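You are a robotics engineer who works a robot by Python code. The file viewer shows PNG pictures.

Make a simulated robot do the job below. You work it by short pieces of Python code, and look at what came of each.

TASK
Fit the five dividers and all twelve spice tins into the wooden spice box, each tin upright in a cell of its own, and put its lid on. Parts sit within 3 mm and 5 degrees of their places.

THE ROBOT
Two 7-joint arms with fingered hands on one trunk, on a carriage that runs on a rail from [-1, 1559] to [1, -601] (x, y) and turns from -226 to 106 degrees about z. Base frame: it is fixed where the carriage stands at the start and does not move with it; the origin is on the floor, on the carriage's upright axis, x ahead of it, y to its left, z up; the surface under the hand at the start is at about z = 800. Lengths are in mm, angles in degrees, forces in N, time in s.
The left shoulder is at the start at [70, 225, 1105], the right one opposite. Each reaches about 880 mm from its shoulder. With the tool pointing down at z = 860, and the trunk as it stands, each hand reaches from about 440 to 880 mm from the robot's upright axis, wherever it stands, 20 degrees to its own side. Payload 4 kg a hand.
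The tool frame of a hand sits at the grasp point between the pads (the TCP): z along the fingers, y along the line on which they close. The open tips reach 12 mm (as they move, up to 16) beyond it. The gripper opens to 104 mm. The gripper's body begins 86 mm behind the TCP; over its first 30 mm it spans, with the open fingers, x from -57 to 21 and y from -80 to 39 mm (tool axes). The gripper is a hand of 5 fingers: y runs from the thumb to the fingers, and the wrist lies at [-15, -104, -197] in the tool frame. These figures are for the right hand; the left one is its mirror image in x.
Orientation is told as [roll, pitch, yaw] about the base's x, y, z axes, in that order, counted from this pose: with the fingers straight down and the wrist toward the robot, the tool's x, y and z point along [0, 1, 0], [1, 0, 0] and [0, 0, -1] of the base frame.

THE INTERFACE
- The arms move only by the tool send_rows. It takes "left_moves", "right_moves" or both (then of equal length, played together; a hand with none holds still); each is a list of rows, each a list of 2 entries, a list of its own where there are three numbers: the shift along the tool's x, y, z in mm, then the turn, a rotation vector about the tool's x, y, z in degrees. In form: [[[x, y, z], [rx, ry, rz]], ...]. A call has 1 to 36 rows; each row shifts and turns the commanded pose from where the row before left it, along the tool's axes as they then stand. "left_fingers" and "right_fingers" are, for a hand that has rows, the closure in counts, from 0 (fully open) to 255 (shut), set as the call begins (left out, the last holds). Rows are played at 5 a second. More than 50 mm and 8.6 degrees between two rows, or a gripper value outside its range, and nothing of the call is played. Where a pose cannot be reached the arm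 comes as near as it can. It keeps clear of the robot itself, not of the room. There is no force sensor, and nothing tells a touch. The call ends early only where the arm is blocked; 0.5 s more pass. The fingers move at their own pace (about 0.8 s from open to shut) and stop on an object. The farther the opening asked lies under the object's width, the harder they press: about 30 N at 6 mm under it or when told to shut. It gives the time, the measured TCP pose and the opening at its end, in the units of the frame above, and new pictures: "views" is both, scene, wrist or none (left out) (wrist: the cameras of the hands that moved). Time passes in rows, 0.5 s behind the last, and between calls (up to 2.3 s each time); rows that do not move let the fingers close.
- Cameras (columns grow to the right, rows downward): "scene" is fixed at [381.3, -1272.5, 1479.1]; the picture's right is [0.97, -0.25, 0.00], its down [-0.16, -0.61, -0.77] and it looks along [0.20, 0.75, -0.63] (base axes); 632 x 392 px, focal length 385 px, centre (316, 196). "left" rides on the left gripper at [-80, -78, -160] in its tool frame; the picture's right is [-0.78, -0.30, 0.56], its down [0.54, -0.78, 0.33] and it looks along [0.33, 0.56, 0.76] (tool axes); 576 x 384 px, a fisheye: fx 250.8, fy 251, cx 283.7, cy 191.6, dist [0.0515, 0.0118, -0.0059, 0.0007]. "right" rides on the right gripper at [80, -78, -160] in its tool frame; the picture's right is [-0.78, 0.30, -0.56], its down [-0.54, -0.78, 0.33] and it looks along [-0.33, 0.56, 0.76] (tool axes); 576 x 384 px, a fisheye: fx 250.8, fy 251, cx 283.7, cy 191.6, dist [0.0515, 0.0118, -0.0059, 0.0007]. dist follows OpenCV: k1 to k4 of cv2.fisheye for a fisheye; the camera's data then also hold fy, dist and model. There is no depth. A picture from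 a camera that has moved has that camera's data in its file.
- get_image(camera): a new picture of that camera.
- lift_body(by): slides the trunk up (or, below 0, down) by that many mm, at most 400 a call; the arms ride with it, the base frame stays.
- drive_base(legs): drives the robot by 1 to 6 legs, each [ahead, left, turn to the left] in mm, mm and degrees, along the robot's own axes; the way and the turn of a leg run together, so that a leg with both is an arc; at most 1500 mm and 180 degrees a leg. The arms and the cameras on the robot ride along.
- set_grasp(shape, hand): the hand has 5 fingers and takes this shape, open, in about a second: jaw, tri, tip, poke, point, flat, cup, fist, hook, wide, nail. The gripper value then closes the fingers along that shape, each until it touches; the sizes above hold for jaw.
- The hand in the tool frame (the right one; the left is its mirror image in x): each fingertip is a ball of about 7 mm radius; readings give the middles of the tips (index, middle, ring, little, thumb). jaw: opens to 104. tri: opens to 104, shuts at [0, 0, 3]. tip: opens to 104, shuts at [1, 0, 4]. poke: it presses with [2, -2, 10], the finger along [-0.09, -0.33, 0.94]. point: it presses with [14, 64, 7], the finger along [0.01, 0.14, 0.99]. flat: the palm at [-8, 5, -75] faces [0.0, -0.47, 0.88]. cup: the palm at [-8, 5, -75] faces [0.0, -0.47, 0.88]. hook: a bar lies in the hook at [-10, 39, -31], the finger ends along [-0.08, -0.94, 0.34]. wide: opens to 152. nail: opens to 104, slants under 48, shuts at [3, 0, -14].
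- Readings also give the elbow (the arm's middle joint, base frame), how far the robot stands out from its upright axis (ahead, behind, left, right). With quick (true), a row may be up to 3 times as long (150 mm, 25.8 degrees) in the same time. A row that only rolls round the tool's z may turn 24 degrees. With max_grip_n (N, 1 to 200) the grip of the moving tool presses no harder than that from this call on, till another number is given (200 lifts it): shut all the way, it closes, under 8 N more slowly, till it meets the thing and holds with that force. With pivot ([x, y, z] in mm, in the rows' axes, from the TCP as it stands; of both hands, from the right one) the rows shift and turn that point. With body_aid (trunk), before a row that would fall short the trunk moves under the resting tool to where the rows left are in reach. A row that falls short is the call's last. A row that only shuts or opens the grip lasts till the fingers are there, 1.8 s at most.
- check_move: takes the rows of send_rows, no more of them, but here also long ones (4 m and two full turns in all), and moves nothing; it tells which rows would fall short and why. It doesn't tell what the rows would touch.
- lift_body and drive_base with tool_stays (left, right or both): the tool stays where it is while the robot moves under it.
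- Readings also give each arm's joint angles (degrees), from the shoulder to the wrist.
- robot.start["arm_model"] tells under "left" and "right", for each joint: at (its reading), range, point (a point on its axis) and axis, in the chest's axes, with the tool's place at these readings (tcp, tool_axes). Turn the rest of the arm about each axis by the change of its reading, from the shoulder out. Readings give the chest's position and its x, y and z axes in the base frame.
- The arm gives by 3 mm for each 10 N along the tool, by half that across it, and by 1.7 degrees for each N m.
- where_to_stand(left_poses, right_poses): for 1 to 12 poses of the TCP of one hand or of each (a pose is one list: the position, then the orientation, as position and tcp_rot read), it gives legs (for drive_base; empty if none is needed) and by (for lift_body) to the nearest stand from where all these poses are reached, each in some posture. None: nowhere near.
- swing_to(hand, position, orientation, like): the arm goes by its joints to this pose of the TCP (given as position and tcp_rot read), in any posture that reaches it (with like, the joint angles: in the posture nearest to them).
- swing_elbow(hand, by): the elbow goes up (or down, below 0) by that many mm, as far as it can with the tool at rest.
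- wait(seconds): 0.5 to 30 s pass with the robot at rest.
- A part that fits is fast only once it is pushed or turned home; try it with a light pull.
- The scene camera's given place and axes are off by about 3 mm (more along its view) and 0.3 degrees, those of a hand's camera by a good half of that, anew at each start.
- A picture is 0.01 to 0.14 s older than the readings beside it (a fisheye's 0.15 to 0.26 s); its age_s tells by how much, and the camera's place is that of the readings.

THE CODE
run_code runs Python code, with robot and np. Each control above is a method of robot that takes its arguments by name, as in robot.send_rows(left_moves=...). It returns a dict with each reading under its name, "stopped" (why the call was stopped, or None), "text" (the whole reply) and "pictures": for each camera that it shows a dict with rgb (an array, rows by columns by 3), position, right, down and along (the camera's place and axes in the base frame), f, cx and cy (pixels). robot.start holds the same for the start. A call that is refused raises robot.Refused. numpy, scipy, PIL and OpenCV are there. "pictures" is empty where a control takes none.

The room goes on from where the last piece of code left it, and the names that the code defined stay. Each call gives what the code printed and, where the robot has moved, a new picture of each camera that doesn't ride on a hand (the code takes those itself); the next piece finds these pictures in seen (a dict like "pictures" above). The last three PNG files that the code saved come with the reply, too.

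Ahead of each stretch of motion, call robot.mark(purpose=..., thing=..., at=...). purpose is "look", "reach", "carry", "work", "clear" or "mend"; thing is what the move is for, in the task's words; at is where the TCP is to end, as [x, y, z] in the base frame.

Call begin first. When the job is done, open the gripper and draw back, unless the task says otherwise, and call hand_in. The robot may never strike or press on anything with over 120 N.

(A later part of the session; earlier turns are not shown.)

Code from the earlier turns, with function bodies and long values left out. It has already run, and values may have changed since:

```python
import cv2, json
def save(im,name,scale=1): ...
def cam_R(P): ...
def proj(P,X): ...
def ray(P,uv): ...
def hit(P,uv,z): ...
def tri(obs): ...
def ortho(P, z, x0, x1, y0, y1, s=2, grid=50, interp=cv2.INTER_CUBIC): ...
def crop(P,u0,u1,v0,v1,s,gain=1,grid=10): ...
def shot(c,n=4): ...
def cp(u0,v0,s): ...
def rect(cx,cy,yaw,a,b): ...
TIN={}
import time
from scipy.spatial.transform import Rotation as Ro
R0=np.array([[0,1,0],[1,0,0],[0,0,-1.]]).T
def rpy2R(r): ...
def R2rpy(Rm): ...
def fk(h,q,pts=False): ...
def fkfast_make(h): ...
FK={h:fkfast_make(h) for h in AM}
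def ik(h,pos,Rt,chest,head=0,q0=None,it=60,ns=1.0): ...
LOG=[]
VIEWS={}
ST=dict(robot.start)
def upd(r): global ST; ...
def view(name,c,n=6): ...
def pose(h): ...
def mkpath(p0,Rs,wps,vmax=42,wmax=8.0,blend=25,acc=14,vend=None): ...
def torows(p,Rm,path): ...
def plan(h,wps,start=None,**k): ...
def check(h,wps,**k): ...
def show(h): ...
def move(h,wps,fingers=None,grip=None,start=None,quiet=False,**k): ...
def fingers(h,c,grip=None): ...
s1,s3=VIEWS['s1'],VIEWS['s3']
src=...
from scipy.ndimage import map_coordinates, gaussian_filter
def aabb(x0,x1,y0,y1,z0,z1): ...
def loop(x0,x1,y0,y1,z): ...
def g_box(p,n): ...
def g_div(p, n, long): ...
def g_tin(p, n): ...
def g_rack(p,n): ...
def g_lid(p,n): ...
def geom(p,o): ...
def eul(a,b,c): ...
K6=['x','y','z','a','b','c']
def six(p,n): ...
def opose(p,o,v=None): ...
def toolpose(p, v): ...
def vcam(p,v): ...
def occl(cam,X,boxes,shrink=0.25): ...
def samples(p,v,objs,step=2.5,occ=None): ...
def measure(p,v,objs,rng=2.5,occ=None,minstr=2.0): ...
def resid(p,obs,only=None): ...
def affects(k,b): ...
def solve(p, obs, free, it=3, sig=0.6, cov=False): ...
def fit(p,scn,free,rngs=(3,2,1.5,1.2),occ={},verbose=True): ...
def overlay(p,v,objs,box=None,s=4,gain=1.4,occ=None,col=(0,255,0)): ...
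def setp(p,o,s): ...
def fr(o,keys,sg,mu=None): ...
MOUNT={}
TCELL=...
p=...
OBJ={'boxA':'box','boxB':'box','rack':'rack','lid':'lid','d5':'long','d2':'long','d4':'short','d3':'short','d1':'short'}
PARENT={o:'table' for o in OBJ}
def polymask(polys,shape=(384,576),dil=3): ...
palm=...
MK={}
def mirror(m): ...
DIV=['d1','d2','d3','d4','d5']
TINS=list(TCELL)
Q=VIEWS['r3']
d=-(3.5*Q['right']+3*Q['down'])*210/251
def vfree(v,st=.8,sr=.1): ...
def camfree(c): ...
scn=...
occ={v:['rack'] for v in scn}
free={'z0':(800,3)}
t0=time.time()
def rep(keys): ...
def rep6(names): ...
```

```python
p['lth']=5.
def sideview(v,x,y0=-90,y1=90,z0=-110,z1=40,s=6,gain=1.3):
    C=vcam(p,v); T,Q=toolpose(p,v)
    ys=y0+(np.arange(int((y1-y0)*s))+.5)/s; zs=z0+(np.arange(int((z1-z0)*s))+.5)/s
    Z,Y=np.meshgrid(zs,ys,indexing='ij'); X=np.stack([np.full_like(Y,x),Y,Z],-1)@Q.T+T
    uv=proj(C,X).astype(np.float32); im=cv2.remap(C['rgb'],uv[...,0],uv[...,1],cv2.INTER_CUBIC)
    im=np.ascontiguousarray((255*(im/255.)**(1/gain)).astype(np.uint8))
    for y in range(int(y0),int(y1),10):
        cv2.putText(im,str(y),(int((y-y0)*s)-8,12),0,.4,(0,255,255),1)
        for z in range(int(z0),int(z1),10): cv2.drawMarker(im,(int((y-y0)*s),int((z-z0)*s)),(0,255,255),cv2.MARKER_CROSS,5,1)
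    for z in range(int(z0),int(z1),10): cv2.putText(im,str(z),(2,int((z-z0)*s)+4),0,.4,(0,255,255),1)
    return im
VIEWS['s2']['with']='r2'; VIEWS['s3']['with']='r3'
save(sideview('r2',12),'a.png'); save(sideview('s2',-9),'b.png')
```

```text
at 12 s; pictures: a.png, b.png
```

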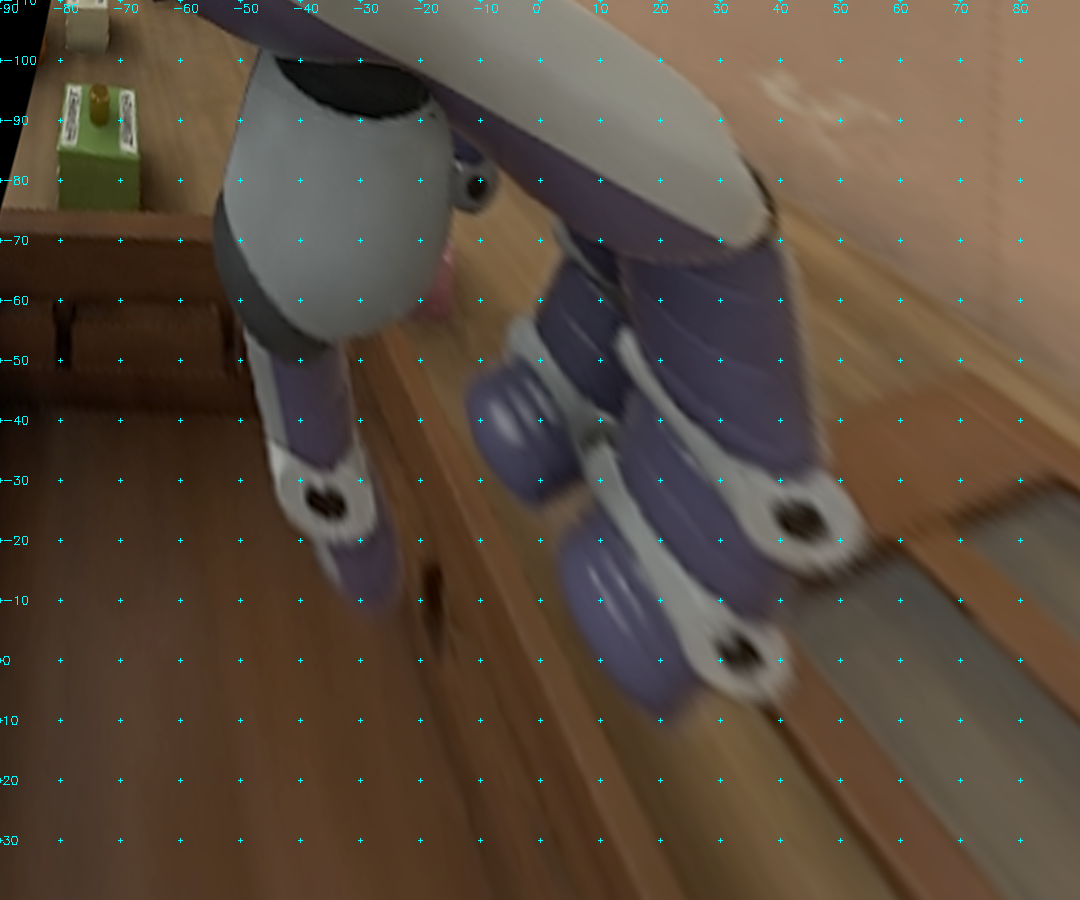

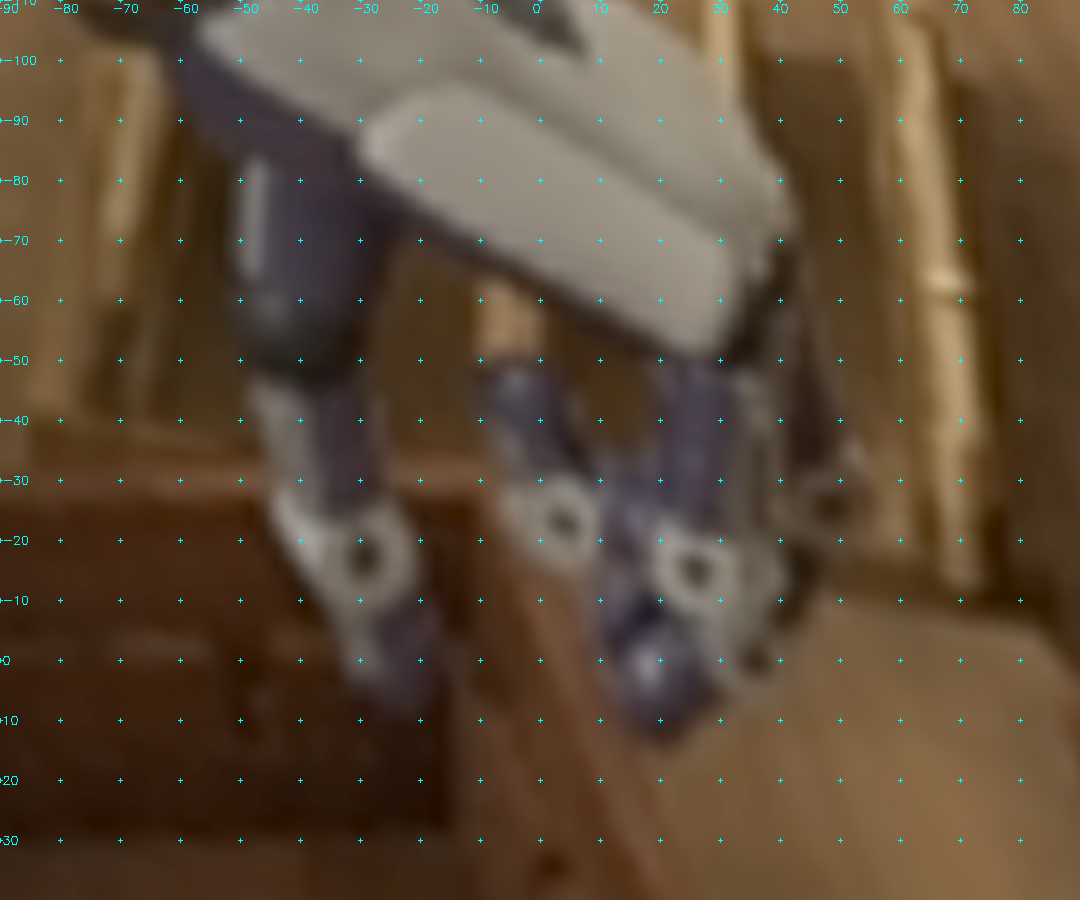

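```python
h='right'
tests=[((588,-108,840),-13),((588,-108,930),-13),((536,-420,840),1),((605,-419,840),181),((605,-419,920),181),((536,-420,840),181),((536,-420,920),181),((570,-367,840),91),((570,-485,840),91),((675,-128,840),-13),((544,-97,840),-13)]
for by,hd,cz in [(-150,10,1300),(-150,10,1230),(-150,10,1170),(-150,25,1300),(-150,25,1230),(-220,25,1250),(-220,35,1280),(-280,35,1280),(-280,45,1300),(-350,45,1280),(-350,55,1300)]:
    ch=np.array([0,by,cz]); row=[]; qs=[]
    for pp,yaw in tests:
        q=np.array([40,40,-20,80,40,-60,0.])
        for f_ in [0,.33,.66,1]:
            q,e,mg,el=ik(h,pp,rpy2R([0,0,yaw*f_]),ch,hd,q,30)
        row.append('%3d'%mg if e<1 else '  x'); qs.append((q,el))
    print(by,hd,cz,' '.join(row),qs[3][0],qs[4][0])
```

```text
-150 10 1300  31  19  36   x   7  16  11  45  36  32  27 [  64.1   22.1  -79.9   19.4   85.5 -104.3 -172. ] [  72.9   34.   -90.8   42.5   99.2 -107.9 -162.1]
-150 10 1230  21  19  28   7   3  12   7  41  33  33  17 [  71.7   33.1  -89.9   40.7   98.1 -107.4 -163. ] [  81.8   38.4  -96.4   51.   106.  -111.5 -157.2]
-150 10 1170  17  24  22   4   0   8   3  38  30  27   9 [  79.2   37.4  -94.9   49.1  104.2 -110.4 -158.3] [  89.8   40.1 -100.8   54.6  111.3 -115.  -154.8]
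-150 25 1300  28  14  30   9   9  18  11  53  36  36  26 [  53.2   53.2  -74.3   50.1   94.3 -100.5 -162. ] [  62.3   61.1  -79.2   62.4   99.8 -105.6 -155.4]
-150 25 1230  18  16  21  10   4  12   5  46  33  26  18 [  60.9   60.3  -78.5   61.2   99.1 -104.9 -156.1] [  73.2   65.5  -85.    68.8  104.4 -110.8 -151.4]
-220 25 1250  20   6  20  12   7   x   9  51  40  28  18 [  61.2   52.9  -79.5   60.5  100.  -102.5 -149.7] [  72.1   58.4  -85.3   69.1  106.1 -107.4 -144.3]
-220 35 1280  24  12  21  15   9  20  14  44  34  30  22 [  40.9   64.5  -60.7   65.2   97.4  -99.5 -150.6] [  47.9   71.7  -62.    74.8  102.3 -105.4 -144.8]
-280 35 1280  23  13  19  16  10  20  14  47  40  30  20 [  47.1   59.4  -66.1   65.5   98.7  -98.7 -144.4] [  55.2   66.1  -68.7   75.1  104.  -104.1 -138.3]
-280 45 1300  25  16  20  19  15  26  25  36  32  31  23 [  20.2   68.6  -41.8   69.4   98.5  -95.3 -146.2] [  19.9   77.2  -37.6   79.6  104.6  -99.8 -140.6]
-350 45 1280  22  14  16  18  13  24  19  41  36  28  20 [  33.3   65.1  -51.7   71.5  100.   -96.4 -137.8] [  38.7   72.3  -51.7   80.6  105.5 -101.6 -131.8]
-350 55 1300  25  17  17  23  22  30  18  34  31  29  22 [  -0.7   71.5  -22.5   73.9  102.   -91.5 -141.1] [ -16.1   82.4   -7.2   83.7  111.4  -92.4 -137. ]
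at 12 s; pictures: none, as the robot has not moved
```

```python
def rotz(a): return eul(0,0,a)
T,Q=toolpose(p,'r3'); print(T,R2rpy(Q))
c,Rd=opose(p,'d5'); g=c+Rd@[0,-6,-6.5]; print(g)
robot.mark(purpose='reach',thing='first long divider',at=[float(x) for x in g.round(0)])
r=move('right',[(g+[0,0,22],(0,0,-13.03),20),(g,(0,0,-13.03),10)],start=(T,Q),blend=8,fingers=200)
r=fingers('right',255,grip=10)
P=view('r4','right',8)
save(crop(P,100,400,130,384,4.5,1.2,20),'a.png')
```

```text
[ 718.4 -135.7  884.3] [  0.1   0.1 -13.3]
[ 717.2 -143.8  842.8]
t 13.0 right [717.2, -143.1, 844.7] [0.1, 0.1, -13.4] open 23.9 q [50.8, 9.4, -58.5, 53.0, 11.9, -65.9, 68.2] chest [-0.9, -148.9, 1298.7]
t 14.5 right [717.6, -143.6, 845.0] [0.1, 0.1, -13.4] open 4.1 q [50.8, 9.5, -58.5, 53.1, 11.9, -65.9, 68.2] chest [-0.8, -148.9, 1298.7]
[[9.0, 7.0, 3.5], [-9.1, 6.8, 3.7], [-25.2, -6.9, -56.2], [-36.3, -7.7, -61.6], [0.2, -9.7, 2.3]]
at 15 s; pictures: scene, a.png
```

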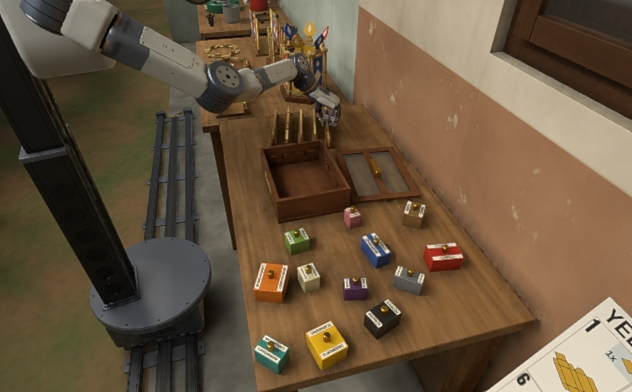

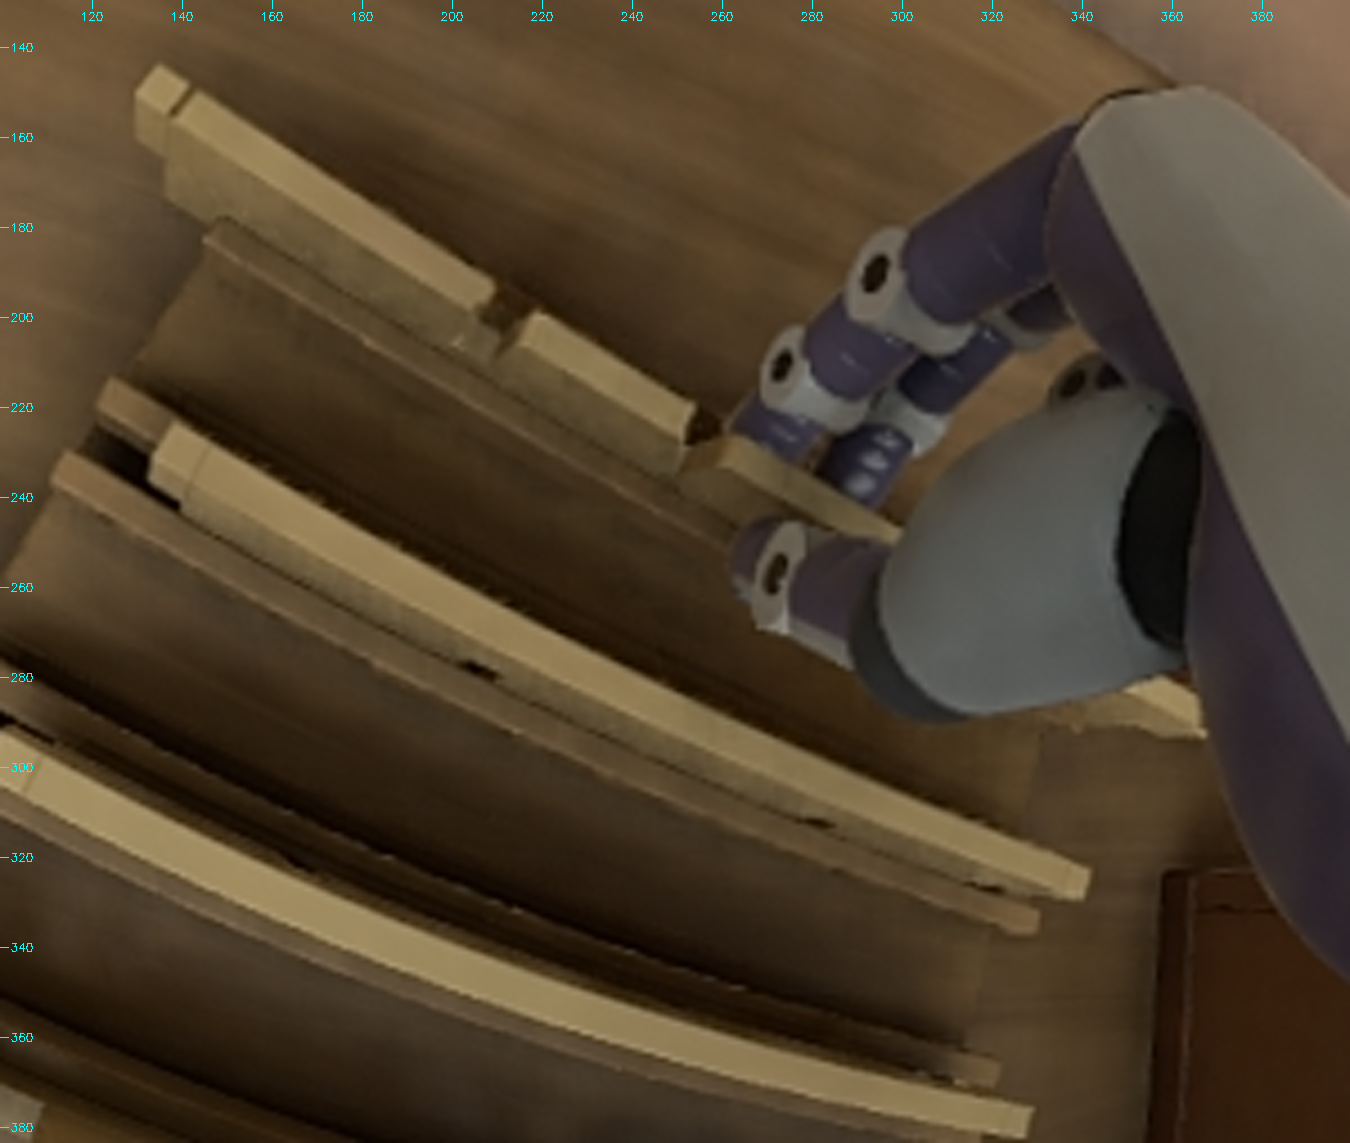

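```python
MK['r_shut']=polymask([palm,[(345,149),(338,157),(303,180),(288,185),(285,196),(270,204),(262,226),(280,233),(292,243),(310,226),(330,207),(332,218),(312,230),(298,248),(268,244),(261,254),(268,270),(288,278),(305,291),(364,279),(370,200)]],dil=2)
VIEWS['r4']['mask']=MK['r_shut']
free={**vfree('r4',1.2,.15),**fr('d5','xy',2),**fr('d5','abc',2)}
for k in 'ab': p['d5.'+k]=0
obs,sd=fit(p,{'r4':DIV+['boxB']},free,rngs=(3,2,1.5),occ={'r4':['rack']}); rep6(['r4','d5']); T,Q=toolpose(p,'r4'); print(T,R2rpy(Q))
def inhand(o,v,name):
    T,Q=toolpose(p,v); Q=Q@R0.T; c,Rd=opose(p,o,v); OBJ[name]=OBJ[o]; PARENT[name]='hand'
    setp(p,name,[*(Q.T@(c-T)),*Ro.from_matrix(Q.T@Rd).as_euler('xyz',degrees=True)]); rep6([name])
def tcp_for(name,c,Rd,yaw_near=0):
    s=six(p,name); Q=Rd@eul(*s[3:]).T; r=Ro.from_matrix(Q).as_euler('xyz',degrees=True); r[2]+=360*np.round((yaw_near-r[2])/360)
    return c-Q@s[:3],r
def seat(box,x,y,yaw=0,H=None):
    T,Q=opose(p,box); return T+Q@[x,y,p['zf']+(p['H'] if H is None else H)],Q@rotz(yaw)
inhand('d5','r4','h5')
c,Rd=seat('boxB',p['x1'],0); tp,tr=tcp_for('h5',c,Rd); print(tp,tr)
robot.mark(purpose='carry',thing='first long divider',at=[float(x) for x in tp.round(0)])
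y0=R2rpy(Q)
r=move('right',[(T+[0,0,35],y0,14),(T+[-15,-25,82],y0),(tp+[20,35,86],(0,0,0)),(tp+[0,0,72],(0,0,1.0),20)],start=(T,Q),blend=15)
P=view('r5','right',12); P['mask']=MK['r_shut']; view('s5','scene')['with']='r5'
save(overlay(p,'r5',['boxB','h5']),'a.png'); print(ST['right_fingertips'])
```

```text
median res 0.18 px, n=740
r4 [-0.58, -0.8, -0.3, -0.03, -0.18, -0.03] 0
d5 [716.24, -137.11, 0.0, -0.49, -5.55, -13.12] 0
[ 718.1 -144.2  842.9] [  0.1  -0.1 -13.3]
h5 [-3.4, 6.46, 6.38, -0.59, -5.46, 0.19] 0
[ 538.9 -426.9  840.2] [0.6 5.5 1.1]
t 17.9 right [538.9, -427.6, 912.7] [-0.1, -0.1, 1.3] open 2.5 q [22.8, 73.2, -48.9, 115.5, 30.6, -53.5, 63.0] chest [-1.1, -149.0, 1298.4]
[[9.0, 7.0, 3.5], [-7.9, 6.9, 3.7], [-24.5, -3.6, -65.9], [-36.6, -4.8, -69.9], [0.5, -8.9, 2.3]]
at 18 s; pictures: scene, a.png
```

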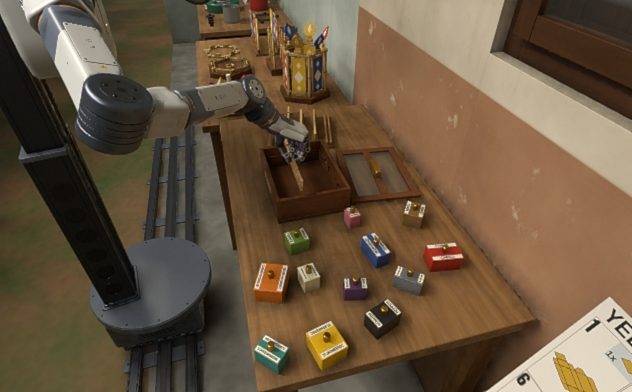

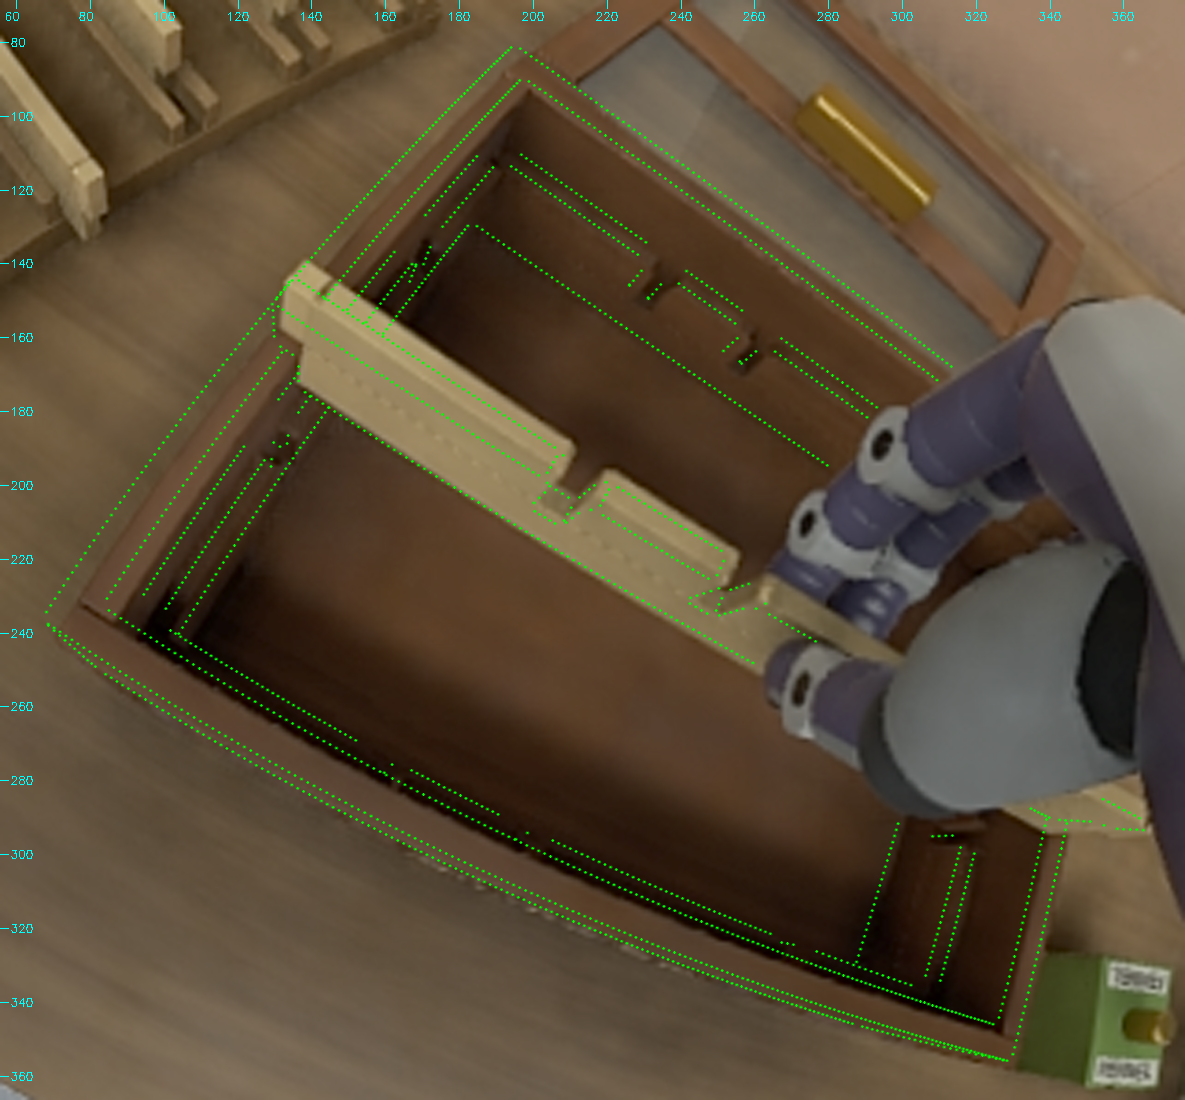

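```python
def armmask(P,hands=('right','left')):
    m=np.zeros(P['rgb'].shape[:2],np.uint8); ch=np.array(ST['chest position']); Rc=np.array(ST['chest axes']).T
    for h in hands:
        if P['cam']==h: continue
        T,Q=pose(h); sx=1 if h=='right' else -1
        pt=FK[h](np.array(ST[h+'_joint angles']))[3]@Rc.T+ch
        tips=np.array(ST[h+'_fingertips']); caps=[]
        L_=lambda v:T+Q@np.array([sx*v[0],v[1],v[2]])
        for i in (0,1):
            t=tips[i]*[sx,1,1]; caps+=[(L_(t),L_(t+[0,15,-8]),9),(L_(t+[0,15,-8]),L_([t[0],t[1]*.6+32,-31]),10),(L_([t[0],t[1]*.6+32,-31]),L_([t[0],28,-72]),12)]
        t=tips[4]*[sx,1,1]; caps+=[(L_(t),L_(t+[0,-11,-20]),10),(L_(t+[0,-11,-20]),L_([0,-38,-62]),12),(L_([0,-38,-62]),L_([-5,-42,-100]),18)]
        for x in(-25,-42): caps+=[(L_([x,24,-34]),L_([x,2,-44]),10),(L_([x,24,-34]),L_([x,24,-72]),11),(L_([x,2,-44]),L_([x,-6,-62]),9)]
        for x in(5,-17,-40): caps+=[(L_([x,22,-76]),L_([x*.5-8,-45,-120]),20)]
        caps+=[(L_([-15,-50,-125]),pt[5],46),(pt[5],pt[3],56),(pt[3],pt[1],68),(L_([80,-78,-165]),L_([0,-70,-160]),18)]
        for a,b,r in caps:
            for f_ in np.linspace(0,1,max(int(np.linalg.norm(b-a)/r*3),2)):
                X=a+(b-a)*f_; d=X-P['position']
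                if d@P['along']<30: continue
                u=proj(P,X); dist=d@P['along'] if P['cam']=='scene' else np.linalg.norm(d)
                if np.abs(u).max()<3000: cv2.circle(m,(int(round(u[0])),int(round(u[1]))),int(round(P['f']*r/dist*1.08+.5)),1,-1)
    return m>0
def sview(name,w):
    P=view(name,'scene',3); P['with']=w; P['mask']=armmask(P); return P
VIEWS['s5']['mask']=armmask(VIEWS['s5'])
setp(p,'d5',[718.57,-137.97,0,0,0,-13.03])
setp(p,'h5',[-1,6.3,6.4,-.3,0,.2]); setp(p,'boxC',six(p,'boxB')); OBJ['boxC']='box'; PARENT['boxC']='table'
scn={'r5':['boxC','h5','lid','d1','d2','d3','d4','green'],'s5':['boxC','h5']}
free={**vfree('r5',1.,.12),**fr('boxC','xyc',2),**fr('h5','xyz',3),**fr('h5','abc',5)}
obs,sd=fit(p,scn,free,rngs=(4,3,2,1.5,1.2),occ={'r5':['rack'],'s5':['pink']}); rep6(['r5','boxB','boxC','h5']); print({k:round(v,2) for k,v in sd.items()})
T,Q=toolpose(p,'r5'); print(T,R2rpy(Q))
save(overlay(p,'r5',scn['r5'],(60,380,70,370),4.2),'a.png'); save(overlay(p,'s5',scn['s5'],(250,360,120,230),10),'b.png')
```

```text
median res 0.19 px, n=2101
r5 [1.55, 2.94, 0.93, -0.09, -0.11, 0.01] 0
boxB [564.09, -419.98, 0.0, 0.0, 0.0, 1.24] 0
boxC [563.76, -420.67, 0.0, 0.0, 0.0, 1.18] 0
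h5 [-2.51, 6.28, 7.23, 0.27, -0.8, -0.96] 0
{'r5.x': np.float64(0.1), 'r5.y': np.float64(0.19), 'r5.z': np.float64(0.08), 'r5.a': np.float64(0.04), 'r5.b': np.float64(0.03), 'r5.c': np.float64(0.03), 'boxC.x': np.float64(0.1), 'boxC.y': np.float64(0.15), 'boxC.c': np.float64(0.03), 'h5.x': np.float64(0.17), 'h5.y': np.float64(0.14), 'h5.z': np.float64(0.36), 'h5.a': np.float64(0.23), 'h5.b': np.float64(0.15), 'h5.c': np.float64(0.09)}
[ 540.6 -425.4  913.3] [-0.1 -0.2  1.2]
at 18 s; pictures: a.png, b.png
```

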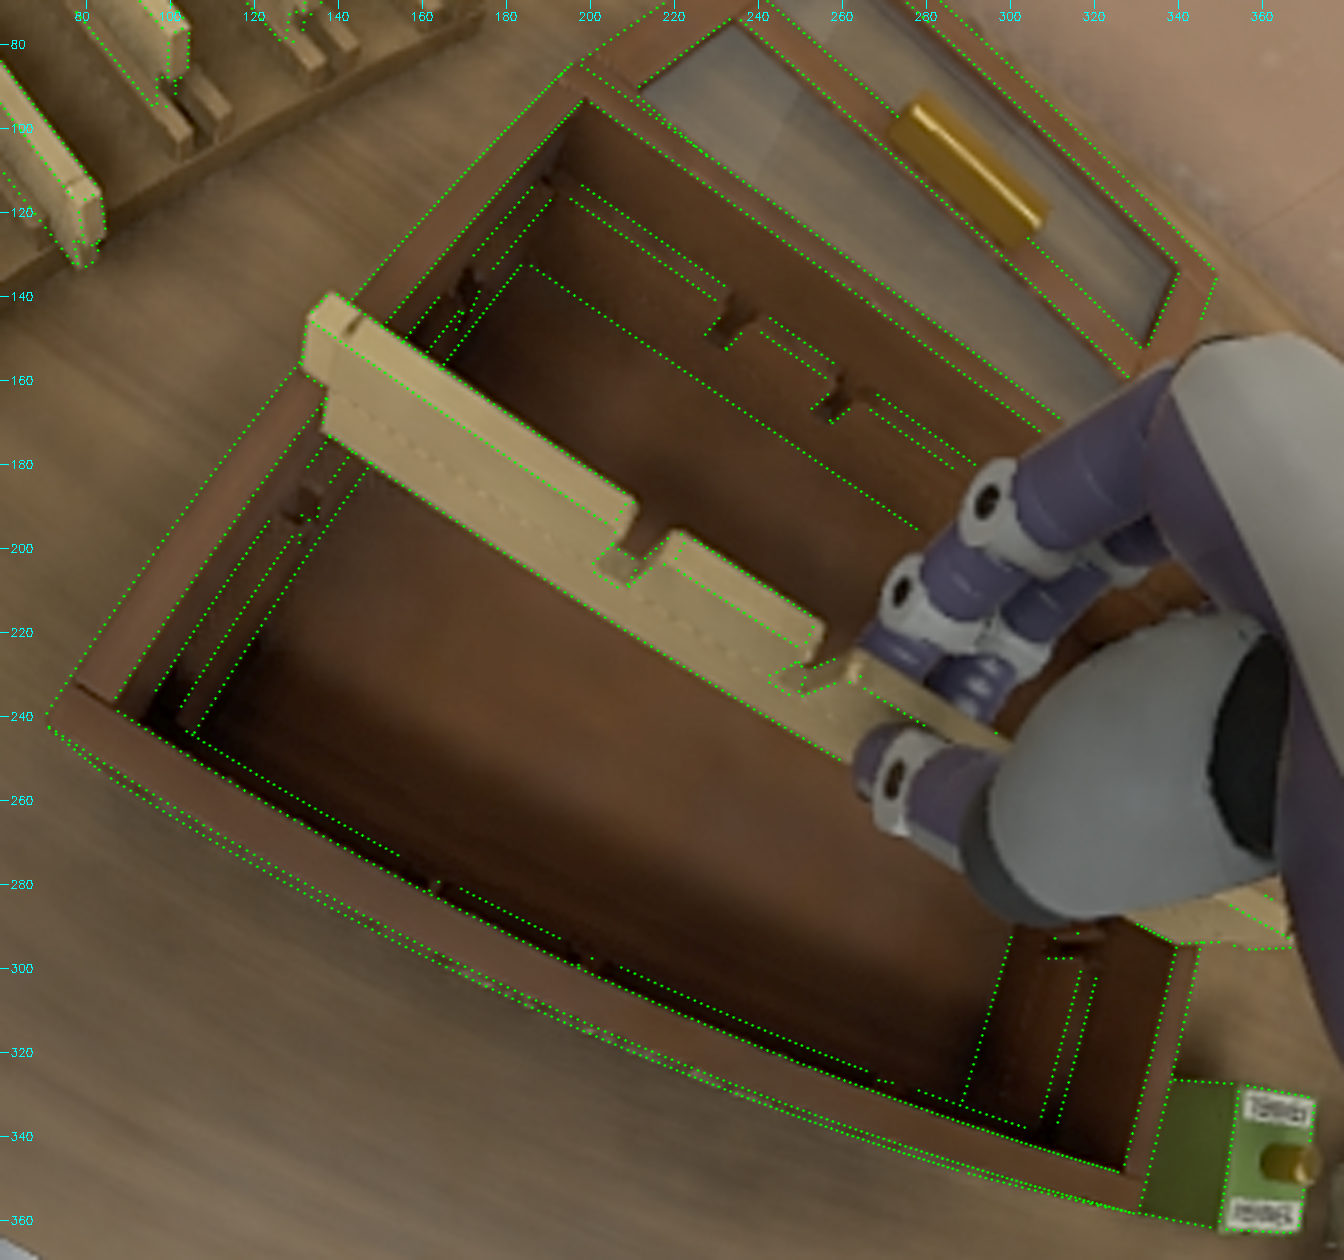

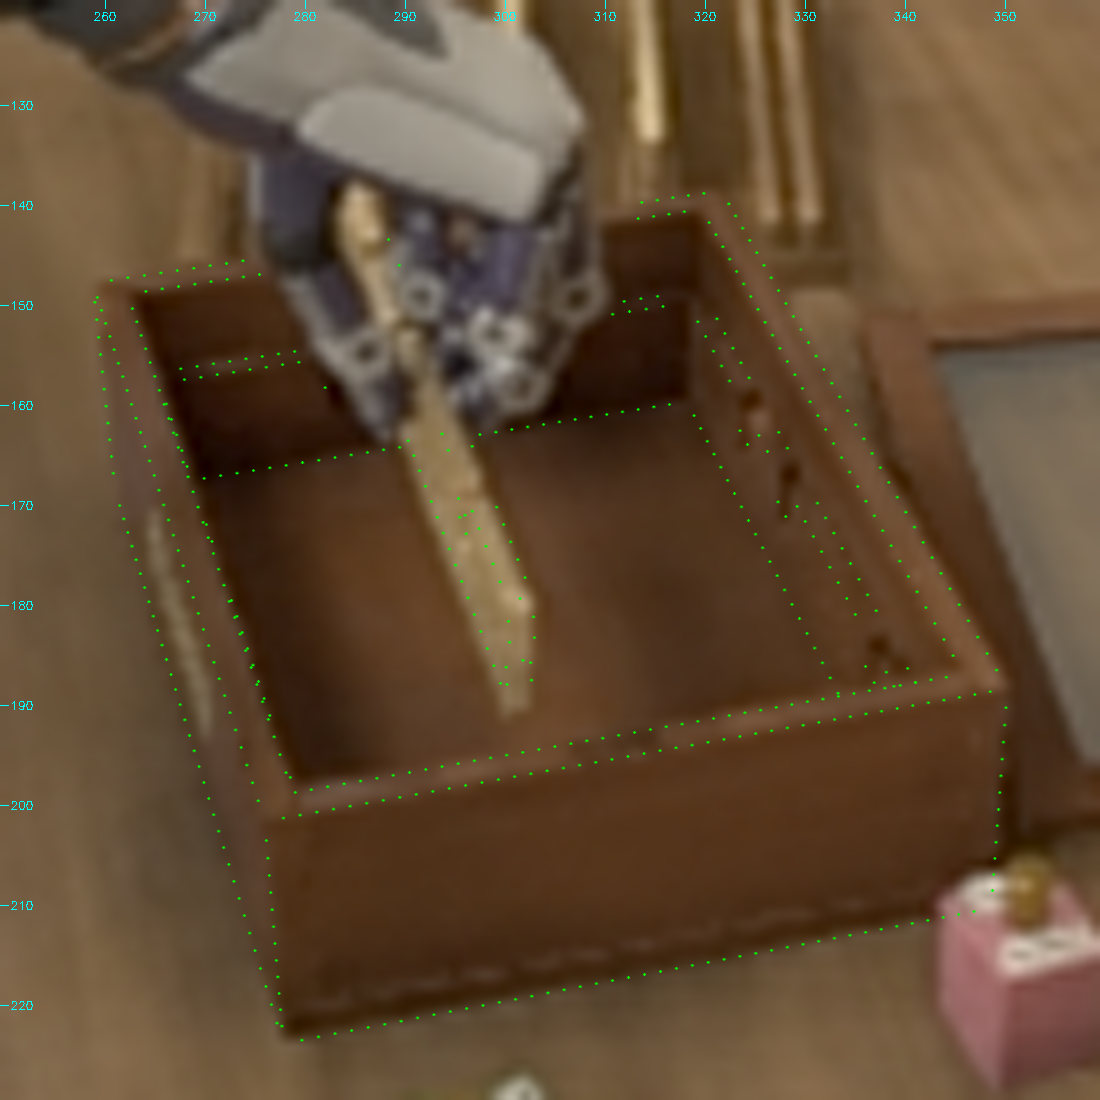

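```python
def relerr(name,v,c,Rd):
    a,A=opose(p,name,v); return Rd.T@(a-c),Ro.from_matrix(Rd.T@A).as_euler('xyz',degrees=True)
NV=[5]
def look(h,held,box,static,mask,hfree=(1,1.5),scene=True,rngs=(2.5,1.8,1.2),n=8,boxsig=1.5,occ=('rack',),carry=None):
    NV[0]+=1; v='%s%d'%(h[0],NV[0]); P=view(v,h,n); P['mask']=MK[mask]
    if carry is not None: setp(p,v,six(p,carry))
    objs=[box]+([held] if held else [])+list(static); scn={v:objs}; oc={v:list(occ)}
    if scene: s='s%d'%NV[0]; sview(s,v); scn[s]=objs; oc[s]=list(occ)
    free={**vfree(v,1.5,.15),**fr(box,'xy',boxsig),box+'.c':(None,boxsig/2)}
    if held: free.update({**fr(held,'xyz',hfree[0]),**fr(held,'abc',hfree[1])})
    obs,sd=fit(p,scn,free,rngs=rngs,occ=oc); SCN[v]=scn
    rep6([v,box]+([held] if held else [])); T,Q=toolpose(p,v); print('tool',T,R2rpy(Q),' reading',P['tcp'],P['rot'])
    return v
SCN={}
c,Rd=seat('boxC',p['x1'],0); print(relerr('h5','r5',c,Rd)); tp,tr=tcp_for('h5',c,Rd); print(tp,tr)
r=move('right',[(tp+[0,0,50],tr,10)],start=toolpose(p,'r5'))
v=look('right','h5','boxC',['lid','green'],'r_shut',carry='r5',occ=['pink'])
c,Rd=seat('boxC',p['x1'],0); print(relerr('h5',v,c,Rd))
save(overlay(p,v,['boxC','h5'],(50,390,60,380),4),'a.png')
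```

```text
(array([ 2.3,  2. , 73.7]), array([ 0.2, -1. , -0.9]))
[ 538.3 -427.5  839.7] [-0.3  0.8  2.1]
t 18.9 right [536.1, -430.0, 889.0] [-0.4, 0.7, 2.1] open 2.5 q [21.6, 71.5, -49.9, 112.6, 29.3, -51.4, 62.0] chest [-0.9, -148.9, 1298.4]
median res 0.24 px, n=1981
r6 [0.99, 1.27, 0.37, -0.05, 0.05, -0.04] 0
boxC [564.36, -420.58, 0.0, 0.0, 0.0, 0.93] 0
h5 [-2.46, 6.37, 7.18, 0.18, -0.73, -1.04] 0
tool [ 538.  -428.2  889.9] [-0.4  0.9  1.9]  reading [ 536.1 -430.   889. ] [-0.4  0.7  2.1]
(array([-0.8, -0.8, 50.2]), array([-0.3,  0.2, -0.1]))
at 19 s; pictures: scene, a.png
```

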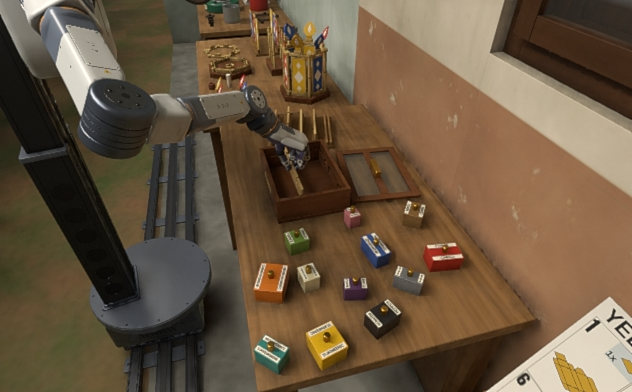

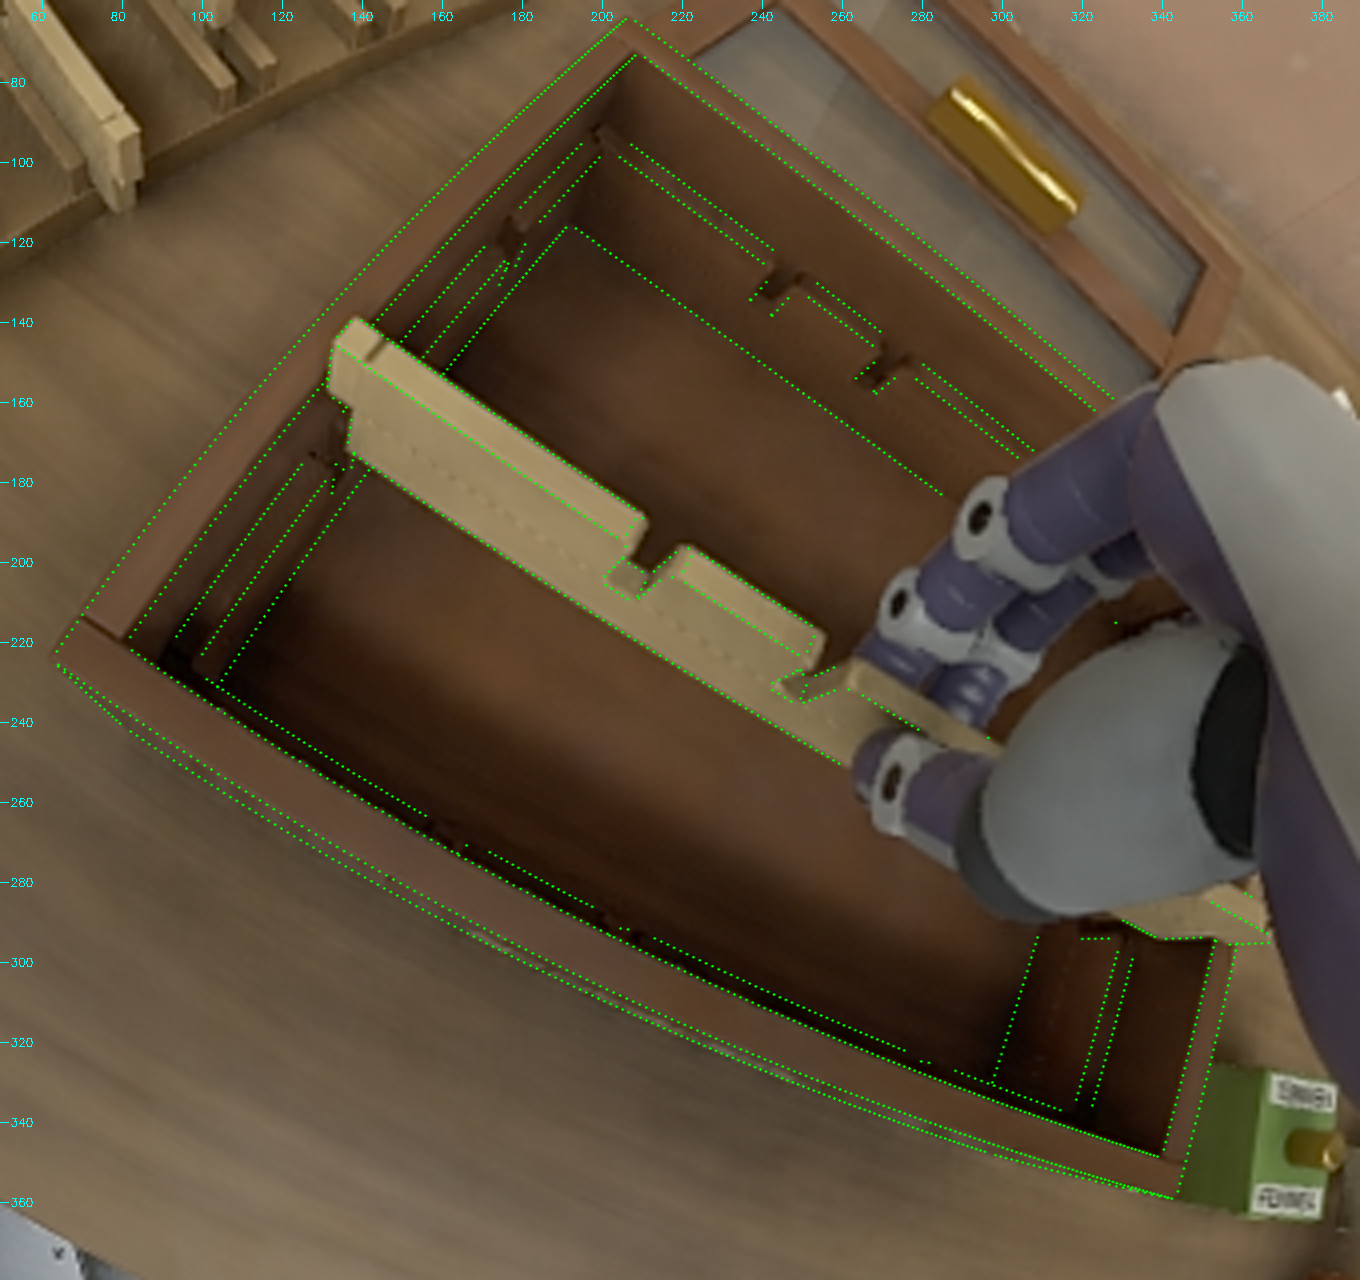

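```python
OLD={v:toolpose(p,v) for v,P in VIEWS.items() if P['cam']!='scene' and v+'.x' in p}
def basepose(v):
    P=VIEWS[v]; mt,mR=MOUNT[P['cam']]; Qc=cam_R(P)@mR.T; Tc=np.array(P['position'])-Qc@mt
    if 'base' not in P:
        Qt=rpy2R(P['rot']); Qm=Ro.from_matrix([Qc,Qt]).mean().as_matrix(); P['base']=(.35*Tc+.65*P['tcp'],Qm); P['Tc']=Tc
    return P['base']
def toolpose(p,v):
    P=VIEWS[v]
    if P['cam']=='scene': return toolpose(p,P['with'])
    T,Q=P['base'] if 'base' in P else basepose(v); s=six(p,v)
    return T+s[:3],eul(*s[3:])@Q
for v,(T,Q) in OLD.items():
    T0,Q0=basepose(v); setp(p,v,[*(T-T0),*Ro.from_matrix(Q@Q0.T).as_euler('xyz',degrees=True)])
GS={'r0':['boxA','lid']+DIV+TINS,'r1':['boxA','lid']+DIV+TINS,'r2':['boxA','lid']+DIV+TINS,'r3':['boxC']+DIV,'l0':['boxA','lid']+DIV,'l1':['boxA','lid']+DIV,'s1':['boxA','lid']+DIV+TINS,'s3':['boxC'],
 'r4':['boxC','d1','d2','d3','d4'],'r5':['boxC','h5','lid','d1','d2','d3','d4','green'],'s5':['h5'],'r6':['boxC','h5','lid','d1','d2','d3','d4','green'],'s6':['h5']}
GO={v:['rack'] for v in GS}; GO['s3']=['pink']
DIMS='hx hy wt lt zt zl zf y1 y2 y3 x1 x2 th H LL LS tab zr tH tc1 tc2 tc3 tc4 tr1 tr2 tr3 la lb lf lm lz ht hs dsw sw zs'.split()
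def globalfit(rngs=(2,1.5,1.2),extra={}):
    free={'z0':(800,3)}
    for c in ['right','left','scene']: free.update(camfree(c)); free[c+'.f']=(0,.1)
    objs=set(sum(GS.values(),[]))
    for v in GS:
        if v[0]!='s': free.update(vfree(v,.7,.08))
    for o in objs: free.update(fr(o,K6,3) if PARENT[o]=='hand' else fr(o,'xyc',3))
    for k in DIMS: free[k]=(None,1)
    free.update(extra)
    obs,sd=fit(p,GS,free,rngs=rngs,occ=GO)
    rep([k for k in p if '.' not in k]); rep6(['right','left','scene'])
    for v in GS:
        if v[0]!='s':
            T,Q=toolpose(p,v); P=VIEWS[v]; print(v,'vs tcp',T-P['tcp'],'vs cam',T-P['Tc'],'rot',np.round(six(p,v)[3:],2).tolist())
    return obs,sd
t0=time.time(); obs,sd=globalfit(); print(time.time()-t0); rep6(['boxC','h5']+DIV)
c,Rd=seat('boxC',p['x1'],0); print(relerr('h5','r6',c,Rd))
save(overlay(p,'r6',['boxC','h5'],(55,235,65,235),7.5,2.0),'a.png')
```

```text
median res 0.17 px, n=13225
z0=800.66, hx=95.93, hy=127.14, wt=8.71, lt=6.12, zt=74.39, zl=46.23, zf=10.26, sw=6.92, zs=27.22, y1=53.04, y2=15.26, y3=-64.92, x1=-28.09, x2=40.56, th=6.15, H=35.55, LL=234.09, LS=172.58, tab=5.78, ht=17.52, dsw=6.68, hs=18.73, ch=2.00, zr=13.26, tH=38.37, kr=7.50, kh=18.00, tc1=53.07, tc2=29.12, tc3=70.62, tc4=41.03, tr1=46.43, tr2=58.90, tr3=34.84, la=96.31, lb=127.84, lth=5.00, lf=21.11, lm=11.29, hw=10.00, hl=32.00, hh=25.00, lz=11.59
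right [0.15, 1.17, -0.68, 0.03, -0.06, 0.1] -0.02
left [0.19, -2.01, 0.79, -0.07, -0.09, -0.15] 0.02
scene [-0.03, 4.24, -0.32, -0.03, -0.05, -0.17] 0.05
r0 vs tcp [-0.  -1.1 -0.1] vs cam [-0.4 -1.1  0.1] rot [-0.04, 0.01, 0.0]
r1 vs tcp [-0.4 -0.4  0.2] vs cam [-0.1 -1.2  0. ] rot [-0.06, 0.01, -0.05]
r2 vs tcp [-1.3  0.1  0.5] vs cam [-1.5 -0.6  0.7] rot [0.0, 0.01, -0.06]
r3 vs tcp [ 0.3 -0.3 -0.4] vs cam [ 0.8  0.9 -0.8] rot [0.01, 0.03, 0.04]
l0 vs tcp [-0.4  0.5  0.1] vs cam [ 0.1 -1.3 -0. ] rot [-0.02, -0.01, 0.02]
l1 vs tcp [ 0.8  0.1 -0.2] vs cam [-1.8  0.4 -0.1] rot [0.0, -0.01, 0.0]
r4 vs tcp [ 0.  -0.7 -1.8] vs cam [-1. -1. -0.] rot [-0.03, -0.05, 0.02]
r5 vs tcp [1.2 2.1 0.7] vs cam [1.1 2.9 1. ] rot [-0.0, -0.06, -0.05]
r6 vs tcp [0.9 0.4 0.5] vs cam [-0.  -0.1 -0. ] rot [0.1, 0.07, 0.07]
20.284229040145874
boxC [564.01, -420.5, 0.0, 0.0, 0.0, 1.16] 0
h5 [-1.85, 6.24, 7.29, 0.37, -0.3, -0.95] 0
d1 [543.49, -97.75, 0.0, 0.0, 0.0, -103.13] 0
d2 [587.18, -107.88, 0.0, 0.0, 0.0, 167.01] 0
d3 [631.1, -118.11, 0.0, 0.0, 0.0, 76.95] 0
d4 [675.03, -128.18, 0.0, 0.0, 0.0, -103.04] 0
d5 [718.83, -138.27, 0.0, 0.0, 0.0, -13.04] 0
(array([-1. , -2.3, 50.3]), array([ 0.1,  0.5, -0. ]))
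at 19 s; pictures: a.png
```

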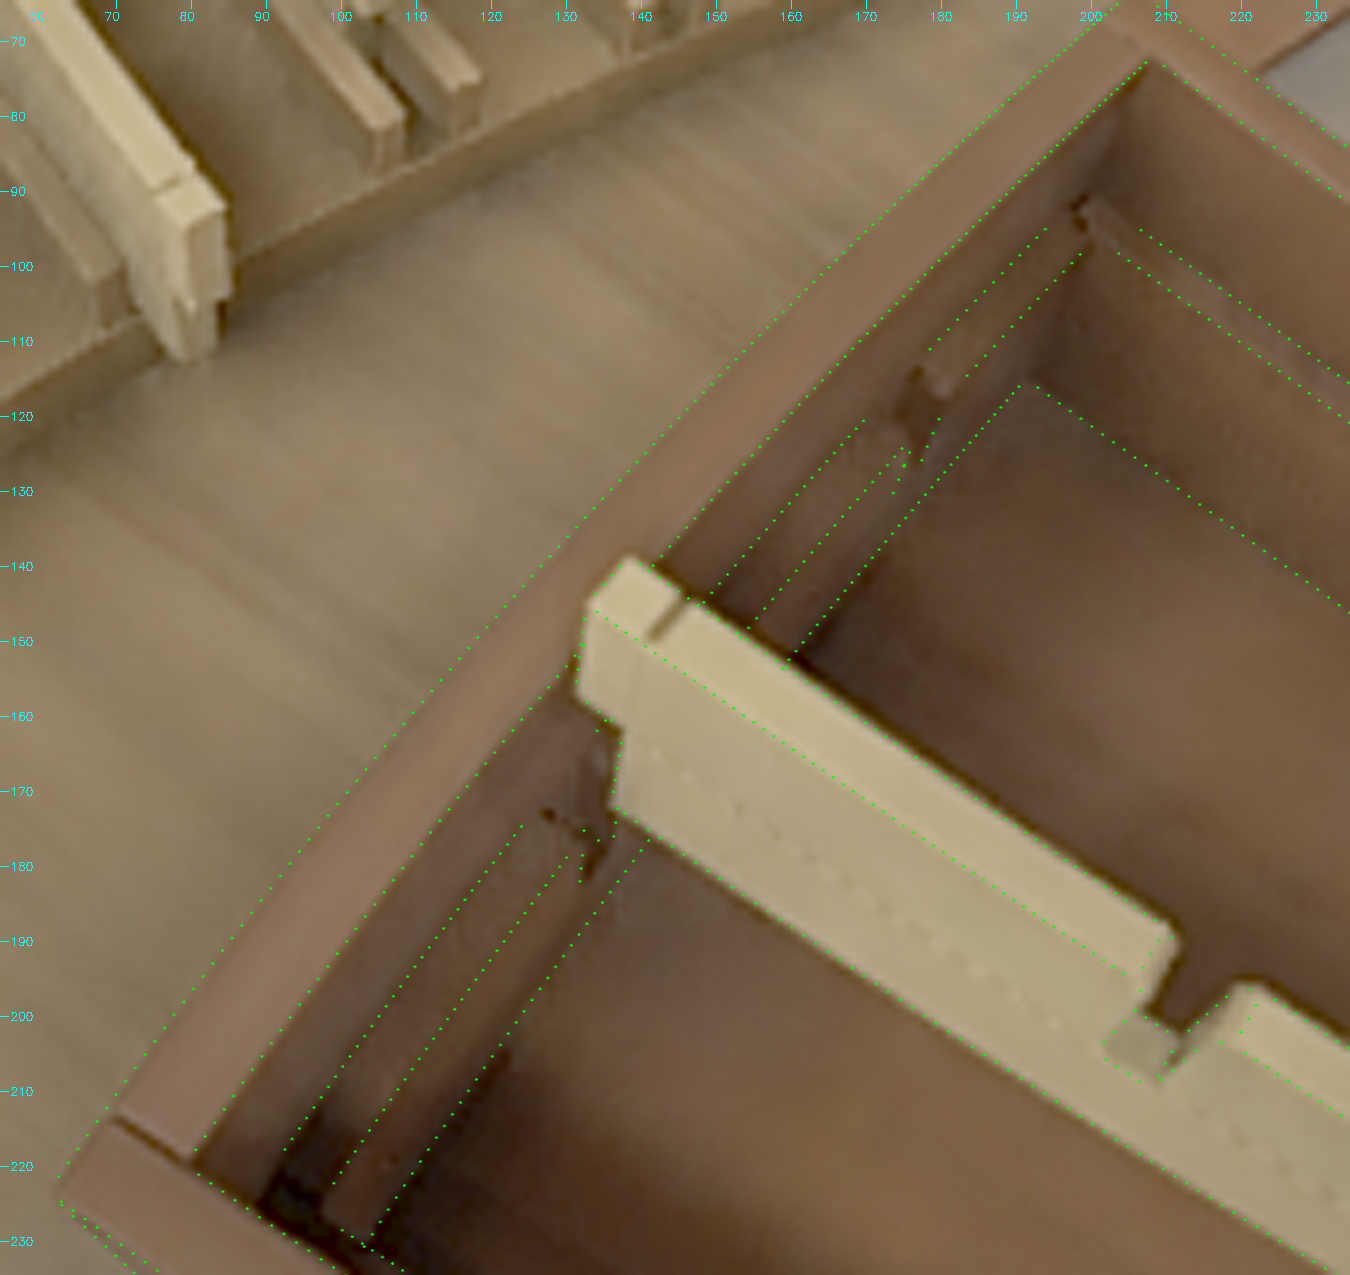

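```python
def rectify(v,o,z,x0,x1,y0,y1,s=5,gain=1.8,xl=(),yl=(),stretch=True):
    C=vcam(p,v); T,Q=opose(p,o,v)
    xs=x1-(np.arange(int((x1-x0)*s))+.5)/s; ys=y1-(np.arange(int((y1-y0)*s))+.5)/s
    X,Y=np.meshgrid(xs,ys,indexing='ij'); uv=proj(C,np.stack([X,Y,np.full_like(X,z)],-1)@Q.T+T).astype(np.float32)
    im=cv2.remap(C['rgb'].astype(np.float32),uv[...,0],uv[...,1],cv2.INTER_CUBIC)
    im=np.clip(im/255,0,1)**(1/gain)
    if stretch:
        lo,hi=np.percentile(im,[1,97]); im=np.clip((im-lo)/(hi-lo+1e-6),0,1)
    im=np.ascontiguousarray((im*255).astype(np.uint8))
    for x in xl:
        r=int((x1-x)*s); im[max(min(r,len(im)-1),0),::4]=(0,255,0)
    for y in yl:
        c=int((y1-y)*s); im[::4,max(min(c,im.shape[1]-1),0)]=(0,255,0)
    return im
ax,ay=p['hx']-p['wt'],p['hy']-p['wt']
for v,f in [('r6','a.png'),('r5','b.png')]:
    save(rectify(v,'boxC',p['zt'],-105,105,-135,135,5.2,xl=[-p['hx'],-ax,ax,p['hx']],yl=[-p['hy'],-ay,ay,p['hy']]),f)
s=p['sw']/2
save(rectify('r6','boxC',p['zl'],-105,105,-135,135,5.2,xl=[p[k]+d for k in('x1','x2') for d in(-s,s)]+[ax,ax-p['lt']],yl=[p[k]+d for k in('y1','y2','y3') for d in(-s,s)]+[ay,ay-p['lt'],-ay,p['lt']-ay]),'c.png')
```

```text
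at 19 s; pictures: a.png, b.png, c.png
```

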